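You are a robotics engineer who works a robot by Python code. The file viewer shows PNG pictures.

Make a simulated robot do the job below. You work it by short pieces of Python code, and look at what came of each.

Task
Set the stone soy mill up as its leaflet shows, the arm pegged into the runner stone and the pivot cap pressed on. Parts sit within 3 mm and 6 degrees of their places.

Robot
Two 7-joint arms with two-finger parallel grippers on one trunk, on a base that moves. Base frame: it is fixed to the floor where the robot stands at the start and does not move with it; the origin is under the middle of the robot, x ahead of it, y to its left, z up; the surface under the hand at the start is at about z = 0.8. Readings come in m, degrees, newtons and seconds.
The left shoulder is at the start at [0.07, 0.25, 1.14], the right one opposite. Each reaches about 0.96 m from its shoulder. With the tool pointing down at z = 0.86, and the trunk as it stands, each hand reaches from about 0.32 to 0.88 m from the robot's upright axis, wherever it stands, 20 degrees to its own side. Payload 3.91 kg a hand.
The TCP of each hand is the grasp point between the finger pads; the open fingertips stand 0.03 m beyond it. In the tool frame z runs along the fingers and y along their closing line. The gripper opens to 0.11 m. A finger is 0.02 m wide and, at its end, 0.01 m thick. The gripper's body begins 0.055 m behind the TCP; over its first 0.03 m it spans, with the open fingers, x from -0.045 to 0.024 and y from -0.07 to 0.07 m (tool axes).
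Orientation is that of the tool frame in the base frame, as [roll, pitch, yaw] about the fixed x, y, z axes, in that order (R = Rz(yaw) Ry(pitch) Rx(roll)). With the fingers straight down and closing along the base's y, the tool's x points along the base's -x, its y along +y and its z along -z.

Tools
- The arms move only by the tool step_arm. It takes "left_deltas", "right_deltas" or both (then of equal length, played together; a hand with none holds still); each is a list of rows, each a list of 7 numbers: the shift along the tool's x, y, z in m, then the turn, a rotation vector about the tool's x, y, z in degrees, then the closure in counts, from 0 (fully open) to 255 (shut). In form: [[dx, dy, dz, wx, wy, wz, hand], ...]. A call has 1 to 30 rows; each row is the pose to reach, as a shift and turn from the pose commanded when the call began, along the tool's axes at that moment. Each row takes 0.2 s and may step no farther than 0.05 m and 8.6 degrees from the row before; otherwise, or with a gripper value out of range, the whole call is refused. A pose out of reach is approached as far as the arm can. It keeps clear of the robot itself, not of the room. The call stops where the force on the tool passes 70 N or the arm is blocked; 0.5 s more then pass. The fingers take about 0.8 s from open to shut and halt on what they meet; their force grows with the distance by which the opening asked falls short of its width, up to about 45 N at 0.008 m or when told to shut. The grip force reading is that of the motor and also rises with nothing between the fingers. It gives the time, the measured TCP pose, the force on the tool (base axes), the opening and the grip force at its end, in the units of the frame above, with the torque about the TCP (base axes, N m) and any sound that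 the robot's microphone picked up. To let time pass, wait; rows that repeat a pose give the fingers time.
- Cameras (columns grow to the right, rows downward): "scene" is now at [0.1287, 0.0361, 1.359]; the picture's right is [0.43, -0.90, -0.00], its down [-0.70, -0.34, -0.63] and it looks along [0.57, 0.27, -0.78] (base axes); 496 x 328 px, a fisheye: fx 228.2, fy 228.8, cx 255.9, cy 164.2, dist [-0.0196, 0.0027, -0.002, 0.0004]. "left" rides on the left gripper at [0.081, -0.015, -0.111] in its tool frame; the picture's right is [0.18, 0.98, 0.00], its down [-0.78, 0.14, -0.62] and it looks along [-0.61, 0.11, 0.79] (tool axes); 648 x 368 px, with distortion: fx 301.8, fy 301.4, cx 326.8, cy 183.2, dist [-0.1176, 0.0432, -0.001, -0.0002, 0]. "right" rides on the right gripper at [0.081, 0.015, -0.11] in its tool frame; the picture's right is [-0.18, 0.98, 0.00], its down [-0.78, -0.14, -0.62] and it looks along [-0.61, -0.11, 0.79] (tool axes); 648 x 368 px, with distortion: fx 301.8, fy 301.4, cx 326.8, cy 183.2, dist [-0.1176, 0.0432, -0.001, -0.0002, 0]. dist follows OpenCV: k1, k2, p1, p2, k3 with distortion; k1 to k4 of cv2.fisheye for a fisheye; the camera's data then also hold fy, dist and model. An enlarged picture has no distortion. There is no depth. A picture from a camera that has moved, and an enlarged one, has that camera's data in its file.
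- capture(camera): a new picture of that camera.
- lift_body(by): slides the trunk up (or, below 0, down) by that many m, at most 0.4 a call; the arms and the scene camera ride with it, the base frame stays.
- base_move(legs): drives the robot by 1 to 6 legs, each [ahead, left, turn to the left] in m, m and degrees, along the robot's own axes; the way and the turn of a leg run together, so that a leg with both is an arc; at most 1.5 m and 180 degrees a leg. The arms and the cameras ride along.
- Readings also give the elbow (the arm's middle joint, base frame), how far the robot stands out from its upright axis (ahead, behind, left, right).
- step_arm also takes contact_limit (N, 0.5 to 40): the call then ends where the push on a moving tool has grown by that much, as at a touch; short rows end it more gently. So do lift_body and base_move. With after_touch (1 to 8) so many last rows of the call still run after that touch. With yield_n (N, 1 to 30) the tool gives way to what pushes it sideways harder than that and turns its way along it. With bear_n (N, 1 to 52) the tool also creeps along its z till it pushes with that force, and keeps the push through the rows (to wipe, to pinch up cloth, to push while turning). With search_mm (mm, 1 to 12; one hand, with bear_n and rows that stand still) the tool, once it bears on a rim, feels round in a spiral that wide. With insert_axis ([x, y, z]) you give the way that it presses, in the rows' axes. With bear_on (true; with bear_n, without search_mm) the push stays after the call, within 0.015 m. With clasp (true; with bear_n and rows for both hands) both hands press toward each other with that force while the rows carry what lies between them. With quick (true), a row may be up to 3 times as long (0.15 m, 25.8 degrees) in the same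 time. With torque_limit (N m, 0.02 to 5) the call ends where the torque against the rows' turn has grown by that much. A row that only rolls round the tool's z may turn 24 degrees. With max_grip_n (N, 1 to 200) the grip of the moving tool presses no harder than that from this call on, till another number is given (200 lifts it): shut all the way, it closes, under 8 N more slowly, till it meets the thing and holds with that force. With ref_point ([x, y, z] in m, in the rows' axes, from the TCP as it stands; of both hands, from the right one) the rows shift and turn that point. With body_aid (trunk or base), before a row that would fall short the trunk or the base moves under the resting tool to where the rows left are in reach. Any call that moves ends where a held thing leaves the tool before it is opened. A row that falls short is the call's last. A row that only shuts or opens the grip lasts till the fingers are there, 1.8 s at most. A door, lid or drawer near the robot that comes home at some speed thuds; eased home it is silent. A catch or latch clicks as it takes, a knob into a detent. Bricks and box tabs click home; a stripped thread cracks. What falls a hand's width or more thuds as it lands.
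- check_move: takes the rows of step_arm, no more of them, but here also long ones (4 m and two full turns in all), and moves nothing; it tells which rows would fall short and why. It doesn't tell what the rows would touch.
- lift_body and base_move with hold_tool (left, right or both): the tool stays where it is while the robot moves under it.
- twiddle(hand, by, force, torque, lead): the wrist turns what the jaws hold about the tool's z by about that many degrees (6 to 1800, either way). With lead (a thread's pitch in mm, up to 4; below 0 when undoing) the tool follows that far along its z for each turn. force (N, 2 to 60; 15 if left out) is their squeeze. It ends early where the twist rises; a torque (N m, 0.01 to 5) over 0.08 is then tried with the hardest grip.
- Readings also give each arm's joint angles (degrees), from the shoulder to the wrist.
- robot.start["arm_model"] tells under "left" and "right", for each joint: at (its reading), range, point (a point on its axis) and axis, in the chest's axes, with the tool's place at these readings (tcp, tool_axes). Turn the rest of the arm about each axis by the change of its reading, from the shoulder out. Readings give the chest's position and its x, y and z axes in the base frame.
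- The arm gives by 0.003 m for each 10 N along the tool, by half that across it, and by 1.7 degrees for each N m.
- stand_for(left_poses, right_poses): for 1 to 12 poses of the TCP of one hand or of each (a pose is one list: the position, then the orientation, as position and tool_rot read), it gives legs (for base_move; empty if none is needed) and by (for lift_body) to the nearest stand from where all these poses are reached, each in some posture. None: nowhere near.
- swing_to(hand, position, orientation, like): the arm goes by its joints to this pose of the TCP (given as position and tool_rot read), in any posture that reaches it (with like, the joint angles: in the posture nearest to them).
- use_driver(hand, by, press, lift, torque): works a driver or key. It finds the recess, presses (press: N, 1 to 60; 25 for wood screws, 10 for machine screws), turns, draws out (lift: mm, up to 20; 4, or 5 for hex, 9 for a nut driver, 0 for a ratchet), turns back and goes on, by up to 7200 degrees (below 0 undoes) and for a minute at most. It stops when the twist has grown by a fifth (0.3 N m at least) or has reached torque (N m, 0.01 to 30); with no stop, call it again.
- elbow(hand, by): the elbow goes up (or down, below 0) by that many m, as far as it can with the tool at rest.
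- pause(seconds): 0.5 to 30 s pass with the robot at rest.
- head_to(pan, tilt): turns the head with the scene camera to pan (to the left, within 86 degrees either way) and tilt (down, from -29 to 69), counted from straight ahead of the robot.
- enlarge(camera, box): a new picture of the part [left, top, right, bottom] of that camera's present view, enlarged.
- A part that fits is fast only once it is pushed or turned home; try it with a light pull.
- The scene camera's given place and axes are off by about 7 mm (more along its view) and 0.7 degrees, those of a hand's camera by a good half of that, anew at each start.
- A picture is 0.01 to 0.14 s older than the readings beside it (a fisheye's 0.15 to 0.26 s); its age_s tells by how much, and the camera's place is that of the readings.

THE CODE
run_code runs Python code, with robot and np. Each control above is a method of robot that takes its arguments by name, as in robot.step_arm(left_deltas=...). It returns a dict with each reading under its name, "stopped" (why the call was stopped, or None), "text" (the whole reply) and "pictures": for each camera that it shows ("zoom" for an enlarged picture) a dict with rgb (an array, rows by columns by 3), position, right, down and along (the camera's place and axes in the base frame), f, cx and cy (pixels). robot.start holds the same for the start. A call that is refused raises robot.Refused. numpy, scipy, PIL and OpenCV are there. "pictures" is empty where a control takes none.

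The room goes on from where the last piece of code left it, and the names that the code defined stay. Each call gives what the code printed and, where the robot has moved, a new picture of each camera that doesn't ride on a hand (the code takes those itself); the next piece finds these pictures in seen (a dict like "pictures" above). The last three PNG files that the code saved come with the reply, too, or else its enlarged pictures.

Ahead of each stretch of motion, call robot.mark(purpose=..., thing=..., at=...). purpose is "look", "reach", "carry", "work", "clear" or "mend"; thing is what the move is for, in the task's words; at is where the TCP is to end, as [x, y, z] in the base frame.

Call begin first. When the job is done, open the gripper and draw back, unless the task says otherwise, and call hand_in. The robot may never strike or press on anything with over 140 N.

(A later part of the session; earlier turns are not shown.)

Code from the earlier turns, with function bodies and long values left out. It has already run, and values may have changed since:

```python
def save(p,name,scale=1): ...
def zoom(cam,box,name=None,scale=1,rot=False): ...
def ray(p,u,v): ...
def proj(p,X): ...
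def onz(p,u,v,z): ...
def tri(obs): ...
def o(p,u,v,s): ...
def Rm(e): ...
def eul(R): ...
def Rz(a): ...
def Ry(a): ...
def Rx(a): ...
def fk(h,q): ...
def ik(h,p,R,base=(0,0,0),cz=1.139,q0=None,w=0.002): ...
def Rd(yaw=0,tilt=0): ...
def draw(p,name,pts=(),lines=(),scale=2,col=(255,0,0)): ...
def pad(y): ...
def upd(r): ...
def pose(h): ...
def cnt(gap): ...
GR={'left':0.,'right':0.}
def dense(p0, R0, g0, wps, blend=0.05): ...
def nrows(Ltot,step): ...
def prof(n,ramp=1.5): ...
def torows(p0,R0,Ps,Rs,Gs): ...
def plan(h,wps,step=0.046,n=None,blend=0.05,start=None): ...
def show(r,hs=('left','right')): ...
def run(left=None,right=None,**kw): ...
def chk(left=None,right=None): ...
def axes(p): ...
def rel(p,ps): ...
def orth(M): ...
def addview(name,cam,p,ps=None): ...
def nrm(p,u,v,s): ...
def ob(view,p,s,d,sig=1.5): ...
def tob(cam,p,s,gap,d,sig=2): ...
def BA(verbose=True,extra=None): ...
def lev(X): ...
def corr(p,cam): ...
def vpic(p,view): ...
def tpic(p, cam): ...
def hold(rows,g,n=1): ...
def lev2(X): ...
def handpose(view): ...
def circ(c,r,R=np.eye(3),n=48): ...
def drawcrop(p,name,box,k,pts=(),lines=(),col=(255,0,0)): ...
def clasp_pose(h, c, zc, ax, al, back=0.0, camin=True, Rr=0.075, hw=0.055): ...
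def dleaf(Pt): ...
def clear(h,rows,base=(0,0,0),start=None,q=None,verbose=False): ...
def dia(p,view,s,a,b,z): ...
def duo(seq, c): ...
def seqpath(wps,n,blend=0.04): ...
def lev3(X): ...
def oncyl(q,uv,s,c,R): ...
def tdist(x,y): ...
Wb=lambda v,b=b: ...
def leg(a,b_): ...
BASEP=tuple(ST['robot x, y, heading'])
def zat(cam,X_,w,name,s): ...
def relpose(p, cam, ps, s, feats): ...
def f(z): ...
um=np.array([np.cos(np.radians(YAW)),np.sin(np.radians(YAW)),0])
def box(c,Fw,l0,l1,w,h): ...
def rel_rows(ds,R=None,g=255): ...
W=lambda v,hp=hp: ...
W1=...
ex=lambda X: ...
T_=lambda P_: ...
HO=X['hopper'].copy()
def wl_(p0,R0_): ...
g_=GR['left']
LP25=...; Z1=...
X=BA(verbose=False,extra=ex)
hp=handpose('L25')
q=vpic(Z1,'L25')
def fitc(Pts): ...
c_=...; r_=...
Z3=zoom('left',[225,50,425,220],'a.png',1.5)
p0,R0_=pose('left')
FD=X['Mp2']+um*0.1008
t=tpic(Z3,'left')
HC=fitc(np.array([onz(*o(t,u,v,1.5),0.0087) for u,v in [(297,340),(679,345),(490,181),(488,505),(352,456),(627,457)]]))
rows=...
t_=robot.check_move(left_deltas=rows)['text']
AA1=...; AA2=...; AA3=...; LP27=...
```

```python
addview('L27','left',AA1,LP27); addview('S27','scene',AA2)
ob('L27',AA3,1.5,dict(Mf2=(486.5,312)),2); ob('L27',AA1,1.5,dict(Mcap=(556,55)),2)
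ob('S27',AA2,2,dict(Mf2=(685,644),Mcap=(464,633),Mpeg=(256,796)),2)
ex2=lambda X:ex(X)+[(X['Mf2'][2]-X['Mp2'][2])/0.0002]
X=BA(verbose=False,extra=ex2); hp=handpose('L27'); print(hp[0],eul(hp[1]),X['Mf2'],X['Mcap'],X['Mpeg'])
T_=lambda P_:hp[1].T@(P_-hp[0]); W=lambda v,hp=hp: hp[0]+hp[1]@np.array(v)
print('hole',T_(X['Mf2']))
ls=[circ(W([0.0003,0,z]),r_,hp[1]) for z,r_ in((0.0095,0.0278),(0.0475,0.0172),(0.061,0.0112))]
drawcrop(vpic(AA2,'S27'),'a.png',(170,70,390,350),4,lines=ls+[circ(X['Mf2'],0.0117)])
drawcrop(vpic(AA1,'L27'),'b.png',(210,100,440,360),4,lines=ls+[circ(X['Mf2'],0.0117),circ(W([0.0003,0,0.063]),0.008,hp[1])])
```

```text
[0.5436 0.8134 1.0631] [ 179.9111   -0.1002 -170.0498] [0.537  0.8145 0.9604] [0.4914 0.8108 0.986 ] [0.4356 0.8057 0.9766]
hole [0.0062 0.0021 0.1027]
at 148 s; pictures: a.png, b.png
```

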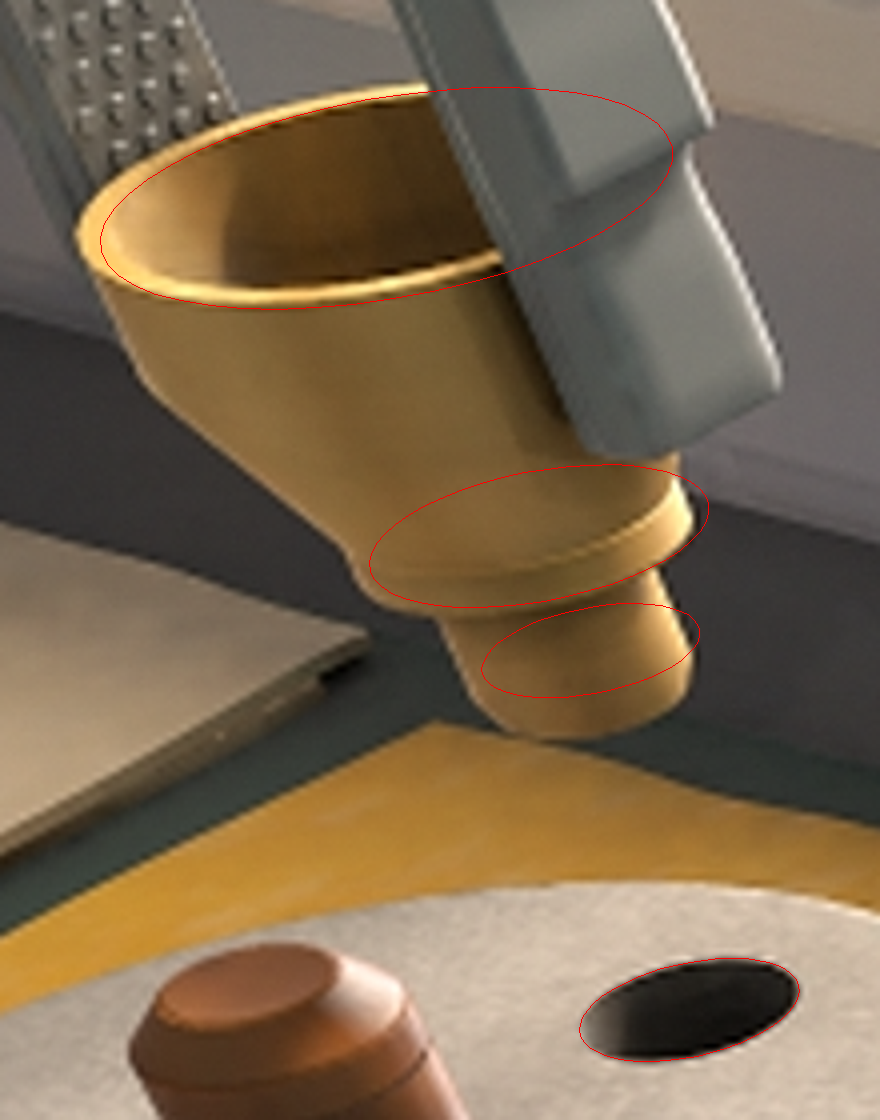

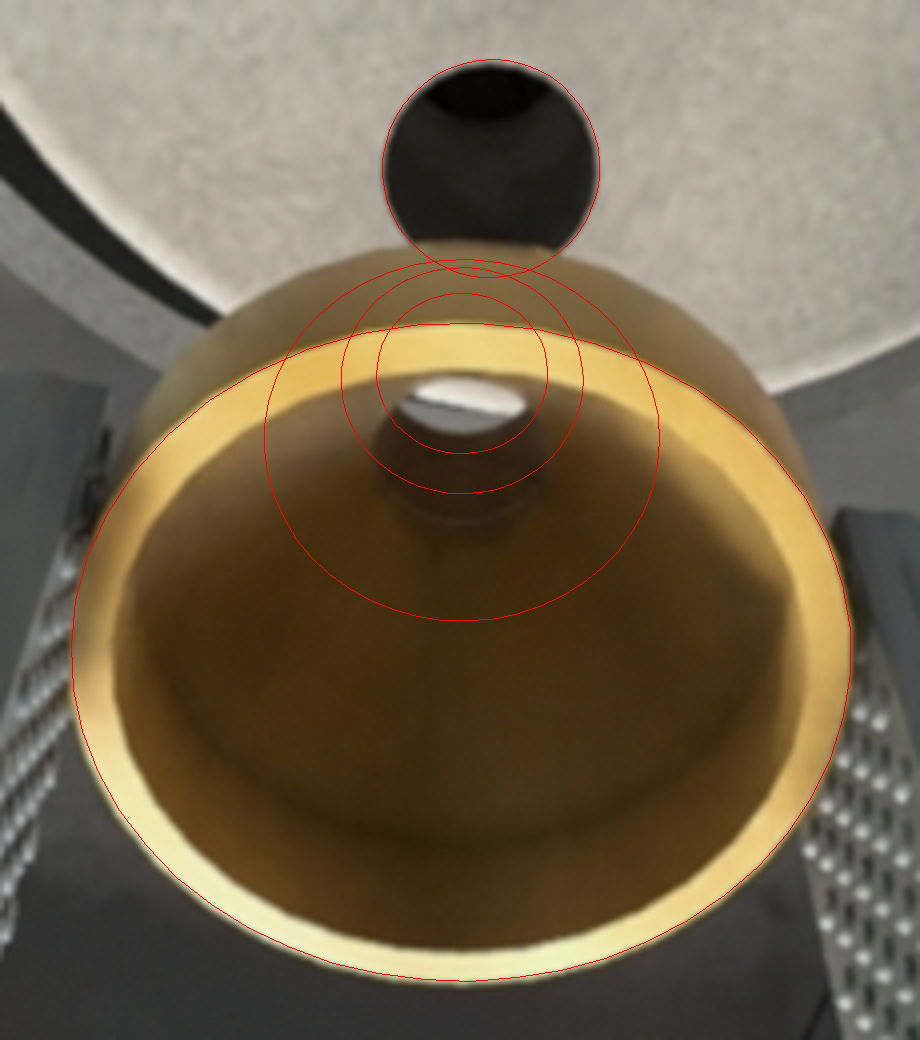

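```python
D=np.array([0.005,0.0021,0.033])
r=run(left=[list(map(float,D*s))+[0,0,0,255] for s in (0.4,0.85,1)])
LP28=pose('left'); AB1=zoom('left',[225,0,425,220],'a.png',1.5); AB2=zat('scene',[0.53,0.813,0.98],18,'b.png',2)
```

```text
t 149.3 stopped: None
  left [0.5393, 0.8172, 1.0314] [-179.7, -0.1, -170.2] F [0.7, -0.7, 0.0] T [0.0, 0.03, -0.02] gap 0.0553 16.6 q [73.6, 95.7, -62.8, 51.9, 84.9, -99.6, -20.2] el [0.2297, 0.6162, 1.1665]
  # left joints allow a turn about the tool's z of: [150.0, -190.0]
  # stops so far: 1
at 149 s; pictures: scene, a.png, b.png
```

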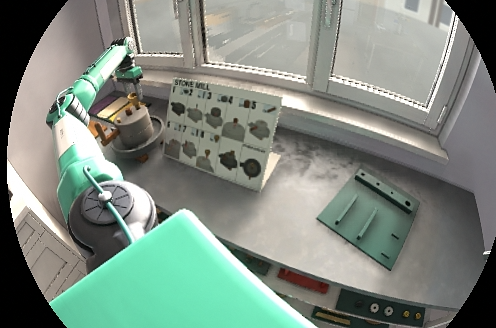

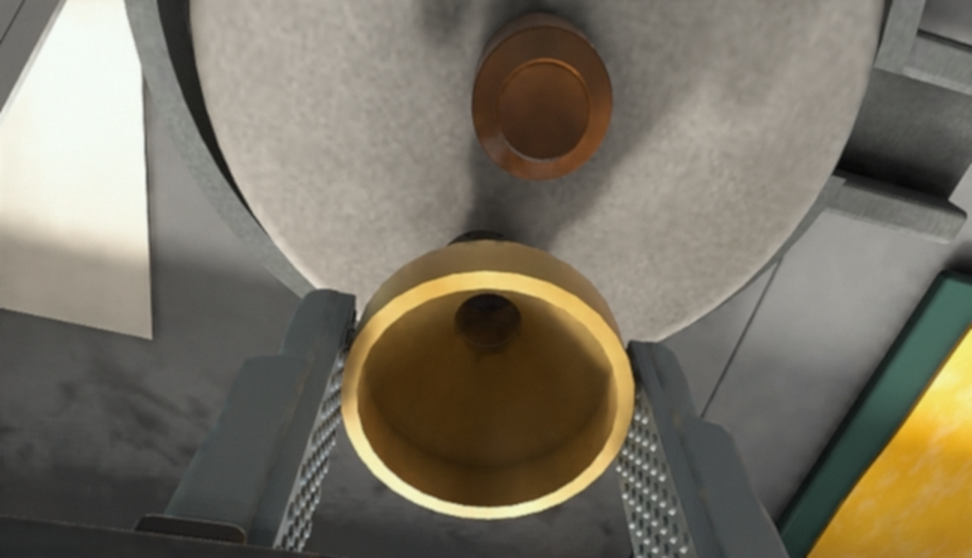

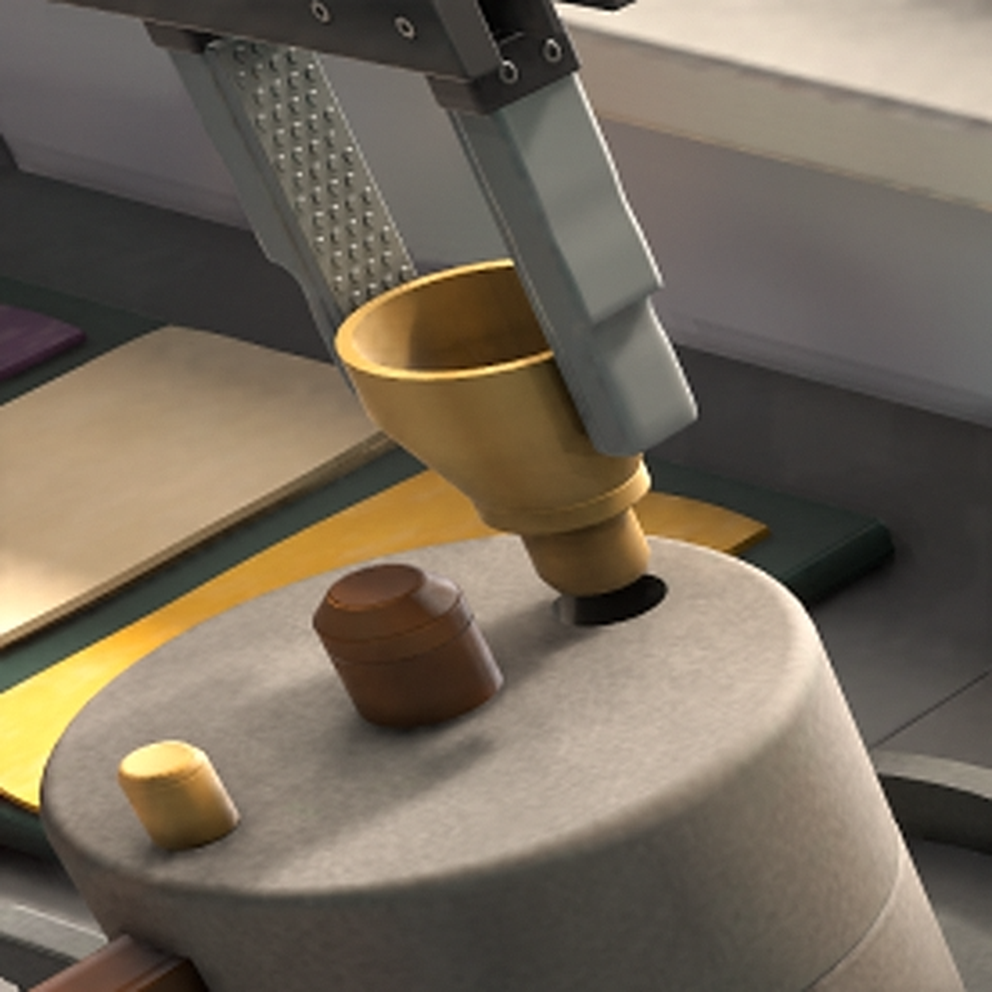

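```python
hp=relpose(AB1,'left',LP28,1.5,[(X['Mcap'],(542.5,109))]); print(hp[0],eul(hp[1]),'hole',hp[1].T@(X['Mf2']-hp[0]))
```

```text
[0.5378 0.8166 1.0314] [-179.7133   -0.0651 -170.2223] hole [ 0.0011 -0.0016  0.071 ]
at 149 s; pictures: none, as the robot has not moved
```

```python
rows=[[0.0003,-0.0016,z,0,0,0,255] for z in (0.002,0.006,0.010,0.014,0.018,0.022,0.025,0.027)]
r=run(left=rows,contact_limit=8)
AC1=zoom('left',[225,0,425,220],'a.png',1.5); AC2=zat('scene',[0.53,0.813,0.97],18,'b.png',2)
```

```text
t 151.5 stopped: stopped in row 8 (left hand): the force on the tool changed by as much as was asked; the commanded pose now lies on the row's line, as far along as the tool got
  left [0.5368, 0.8134, 1.0096] [-179.9, 0.2, -170.2] F [0.2, 1.4, 1.2] T [0.0, -0.02, -0.01] gap 0.0553 16.7 q [71.7, 97.0, -66.6, 54.0, 88.9, -95.3, -19.1] el [0.2224, 0.6198, 1.1628]
  # left joints allow a turn about the tool's z of: [150.0, -190.0]
  # stops so far: 1
  # stopped in row 8 (left hand): the force on the tool changed by as much as was asked; the commanded pose now lies on the row's line, as far along as the tool got
at 151 s; pictures: scene, a.png, b.png
```

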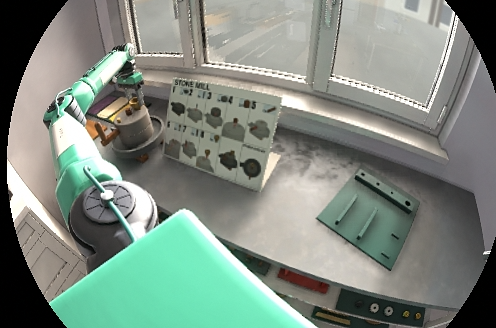

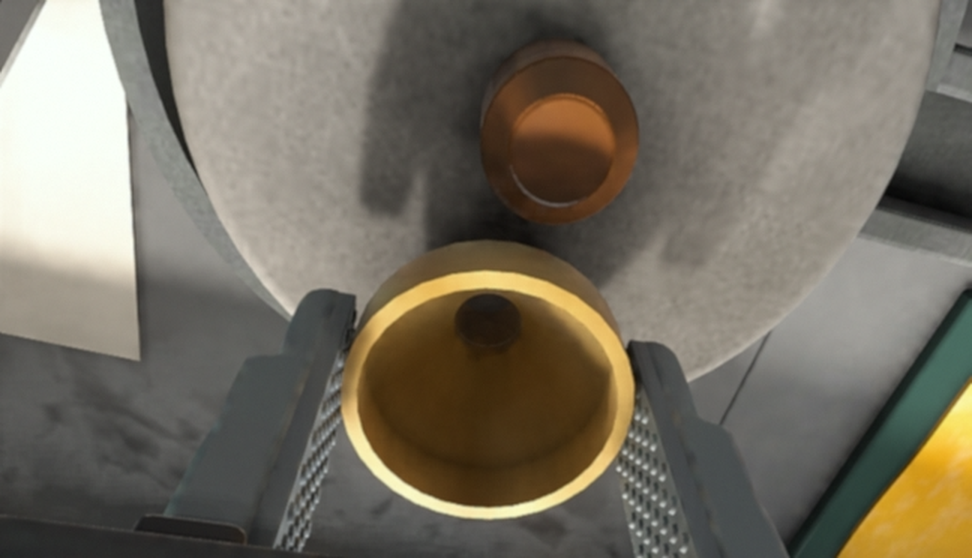

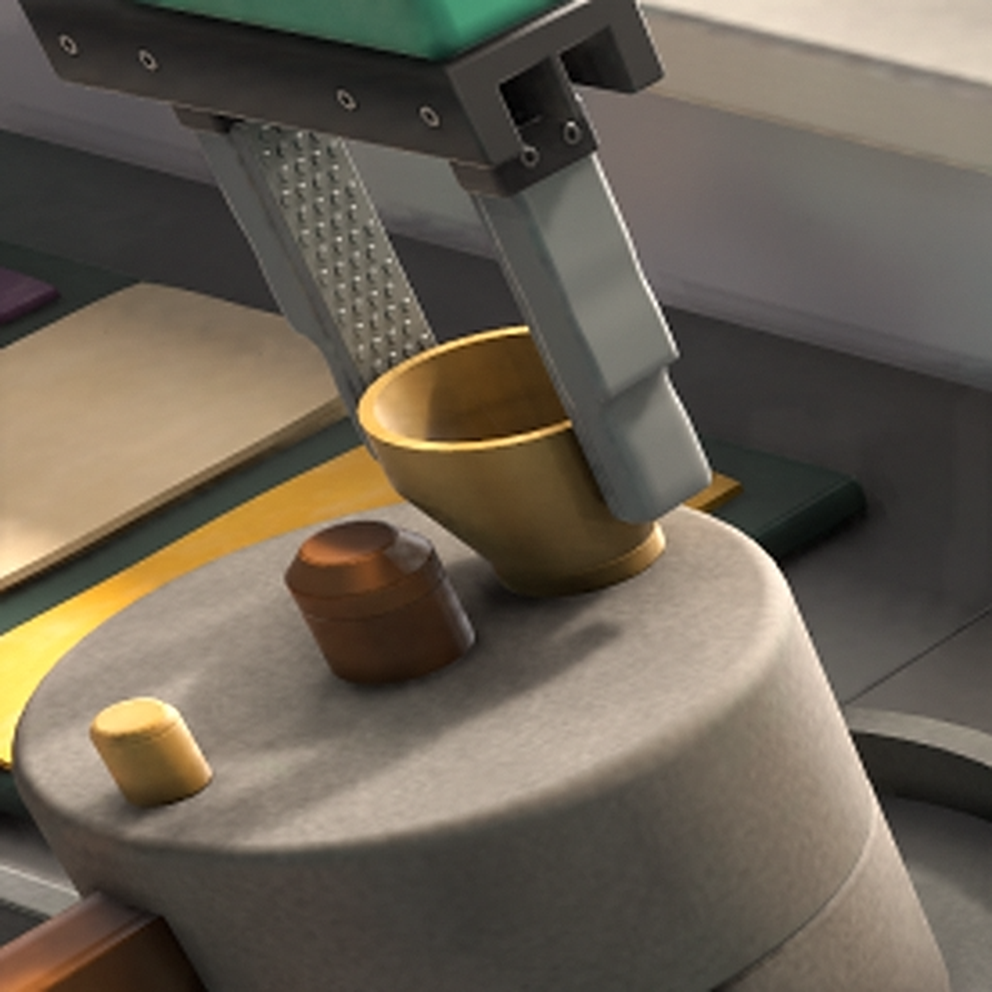

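```python
def wl_(p0,R0_): return [(p0+[0,0,0.07],R0_),([0.47,0.64,1.09],Rd(25,5),0)]
g_=GR['left']; GR['left']=cnt(0.08); rows=plan('left',wl_(*pose('left')),blend=0.035); GR['left']=g_
print(len(rows),clear('left',rows,BASEP)); t_=robot.check_move(left_deltas=rows)['text']; print(t_)
if t_.startswith('every'):
    robot.mark(purpose='clear',thing='hopper',at=[0.47,0.64,1.09])
    r=run(left=[[0,0,0,0,0,0,round(cnt(0.08))]])
    r=run(left=plan('left',wl_(*pose('left')),blend=0.035))
    LP29=pose('left'); AD0=robot.capture(camera='left')['pictures']['left']; save(AD0,'a.png',1.5)
    AD2=zat('scene',[0.45,0.81,0.94],30,'b.png',2)
```

```text
8 (array([0.0821, 0.1602]), array([  81.,  115.,  -65.,   99.,   94., -102.,   25.]))
every row is in reach
t 152.8 stopped: None
  left [0.5374, 0.8137, 1.0104] [-179.8, 0.1, -170.2] F [0.1, 0.3, -0.5] T [-0.01, 0.01, -0.01] gap 0.0791 0.0 q [71.7, 97.3, -66.7, 54.3, 89.1, -95.4, -18.9] el [0.2198, 0.6181, 1.1662]
  # left joints allow a turn about the tool's z of: [150.0, -190.0]
  # stops so far: 1
t 154.9 stopped: None
  left [0.4699, 0.6416, 1.0884] [179.7, 4.8, -155.2] F [0.9, 0.2, 0.1] T [0.02, -0.01, 0.01] gap 0.1102 0.0 q [80.0, 115.2, -65.7, 100.5, 94.7, -99.7, 25.1] el [0.0941, 0.6198, 1.1874]
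  # left joints allow a turn about the tool's z of: [190.0, -140.0]
  # stops so far: 1
at 155 s; pictures: scene, a.png, b.png
```

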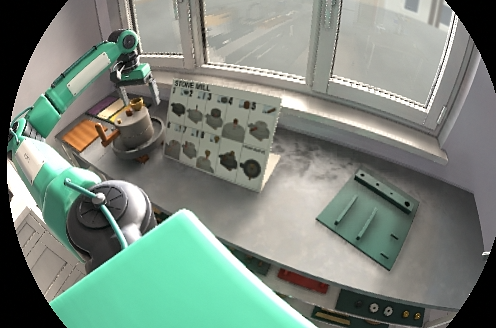

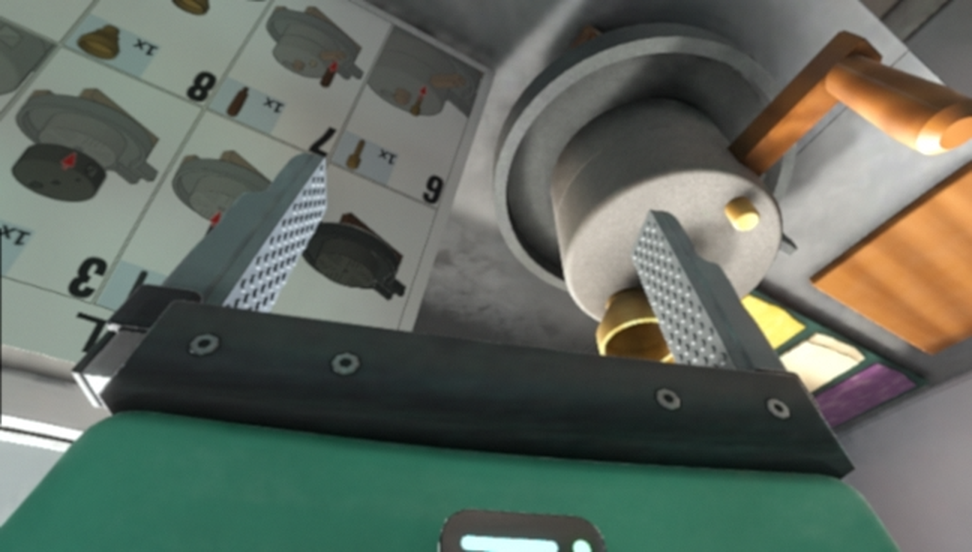

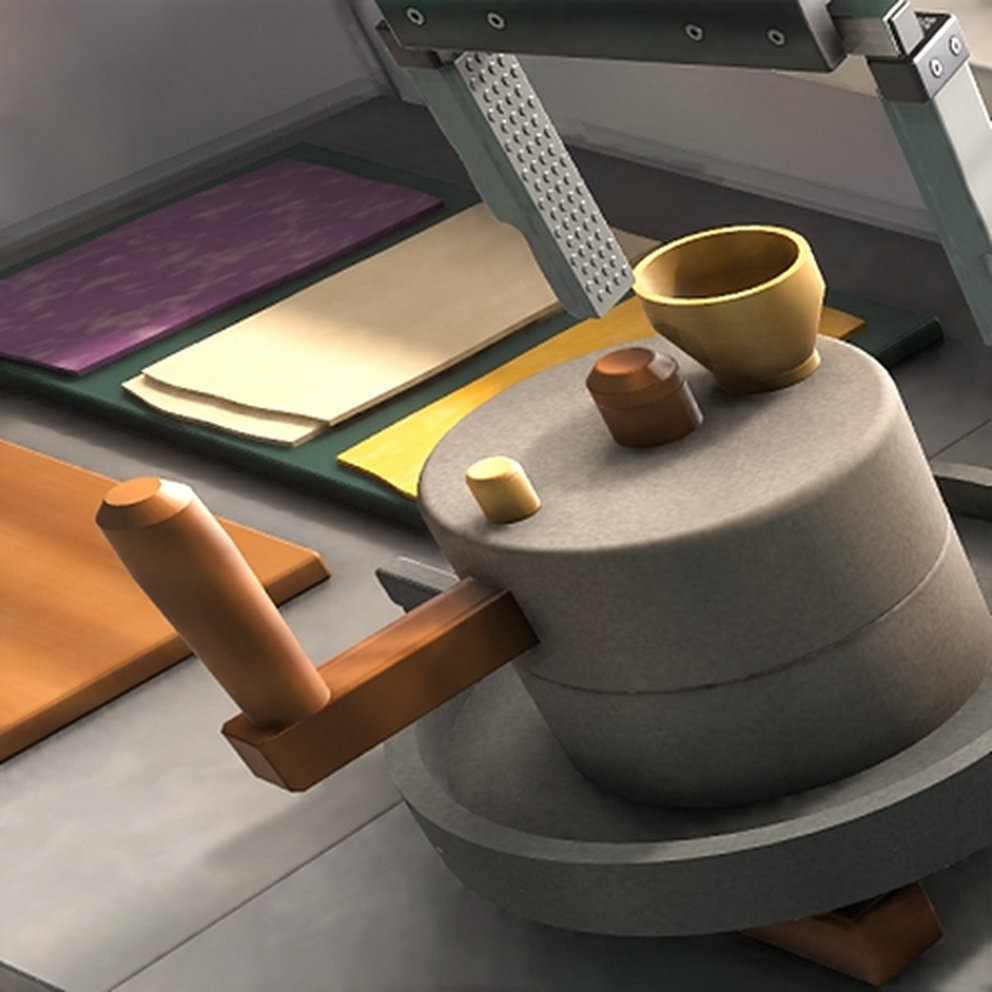

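```python
AD1=zoom('left',[470,10,648,170],'a.png',1.5)
q=corr(AD2,'scene'); cB=np.array([0.4925,0.8111,0]); u6=np.array([np.cos(np.radians(6.1)),np.sin(np.radians(6.1)),0])
Z=lambda z:np.array([0,0,z])
ls=[circ(cB+Z(0.9582),0.0748),circ(cB+Z(0.9052),0.0748),circ(cB+Z(0.9856),0.0085),circ(cB-u6*0.0548+Z(0.9762),0.0068),circ(cB-u6*0.1432+Z(1.0192),0.007),circ(cB-u6*0.1432+Z(0.943),0.0108),circ(cB+u6*0.046+Z(0.9992),0.028)]
drawcrop(q,'b.png',(0,80,496,440),2,lines=ls); drawcrop(corr(AD1,'left'),'c.png',(0,0,648,372),2,lines=ls)
```

```text
at 155 s; pictures: a.png, b.png, c.png
```

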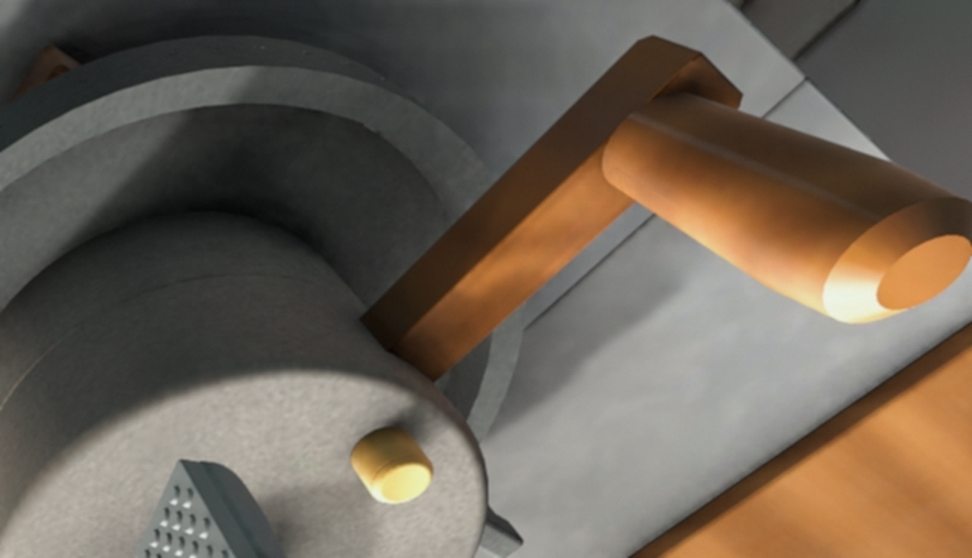

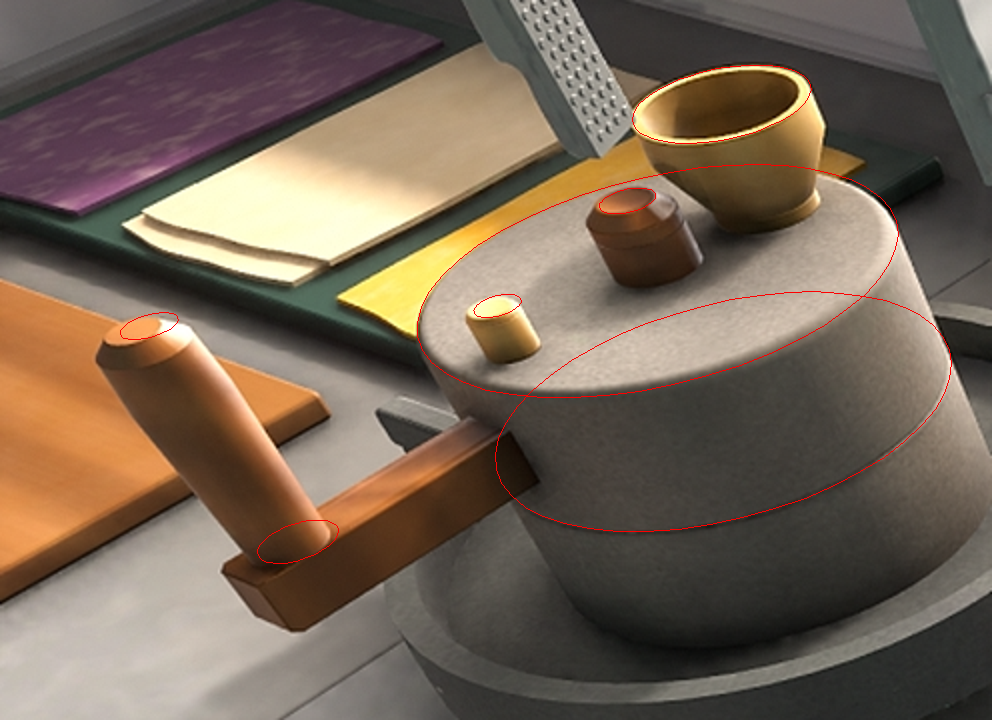

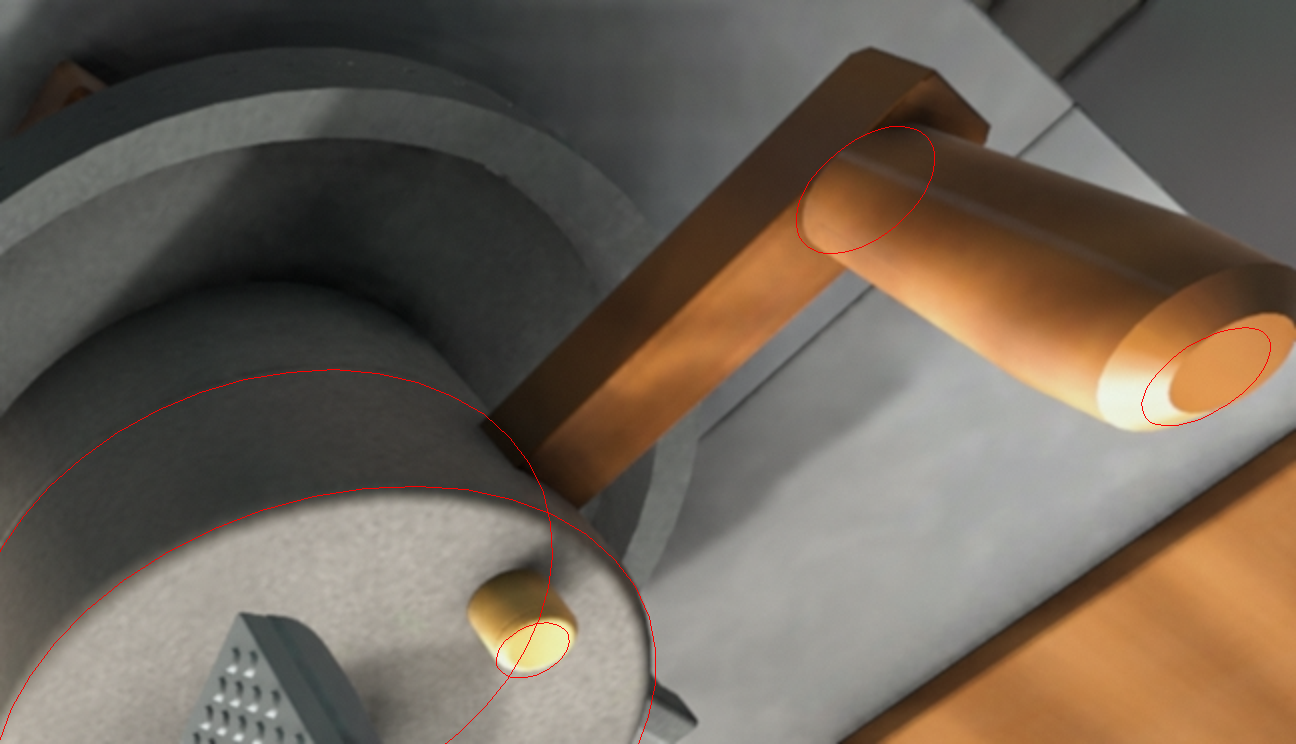

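Request:
hand_in()

```text
Handed in.
```

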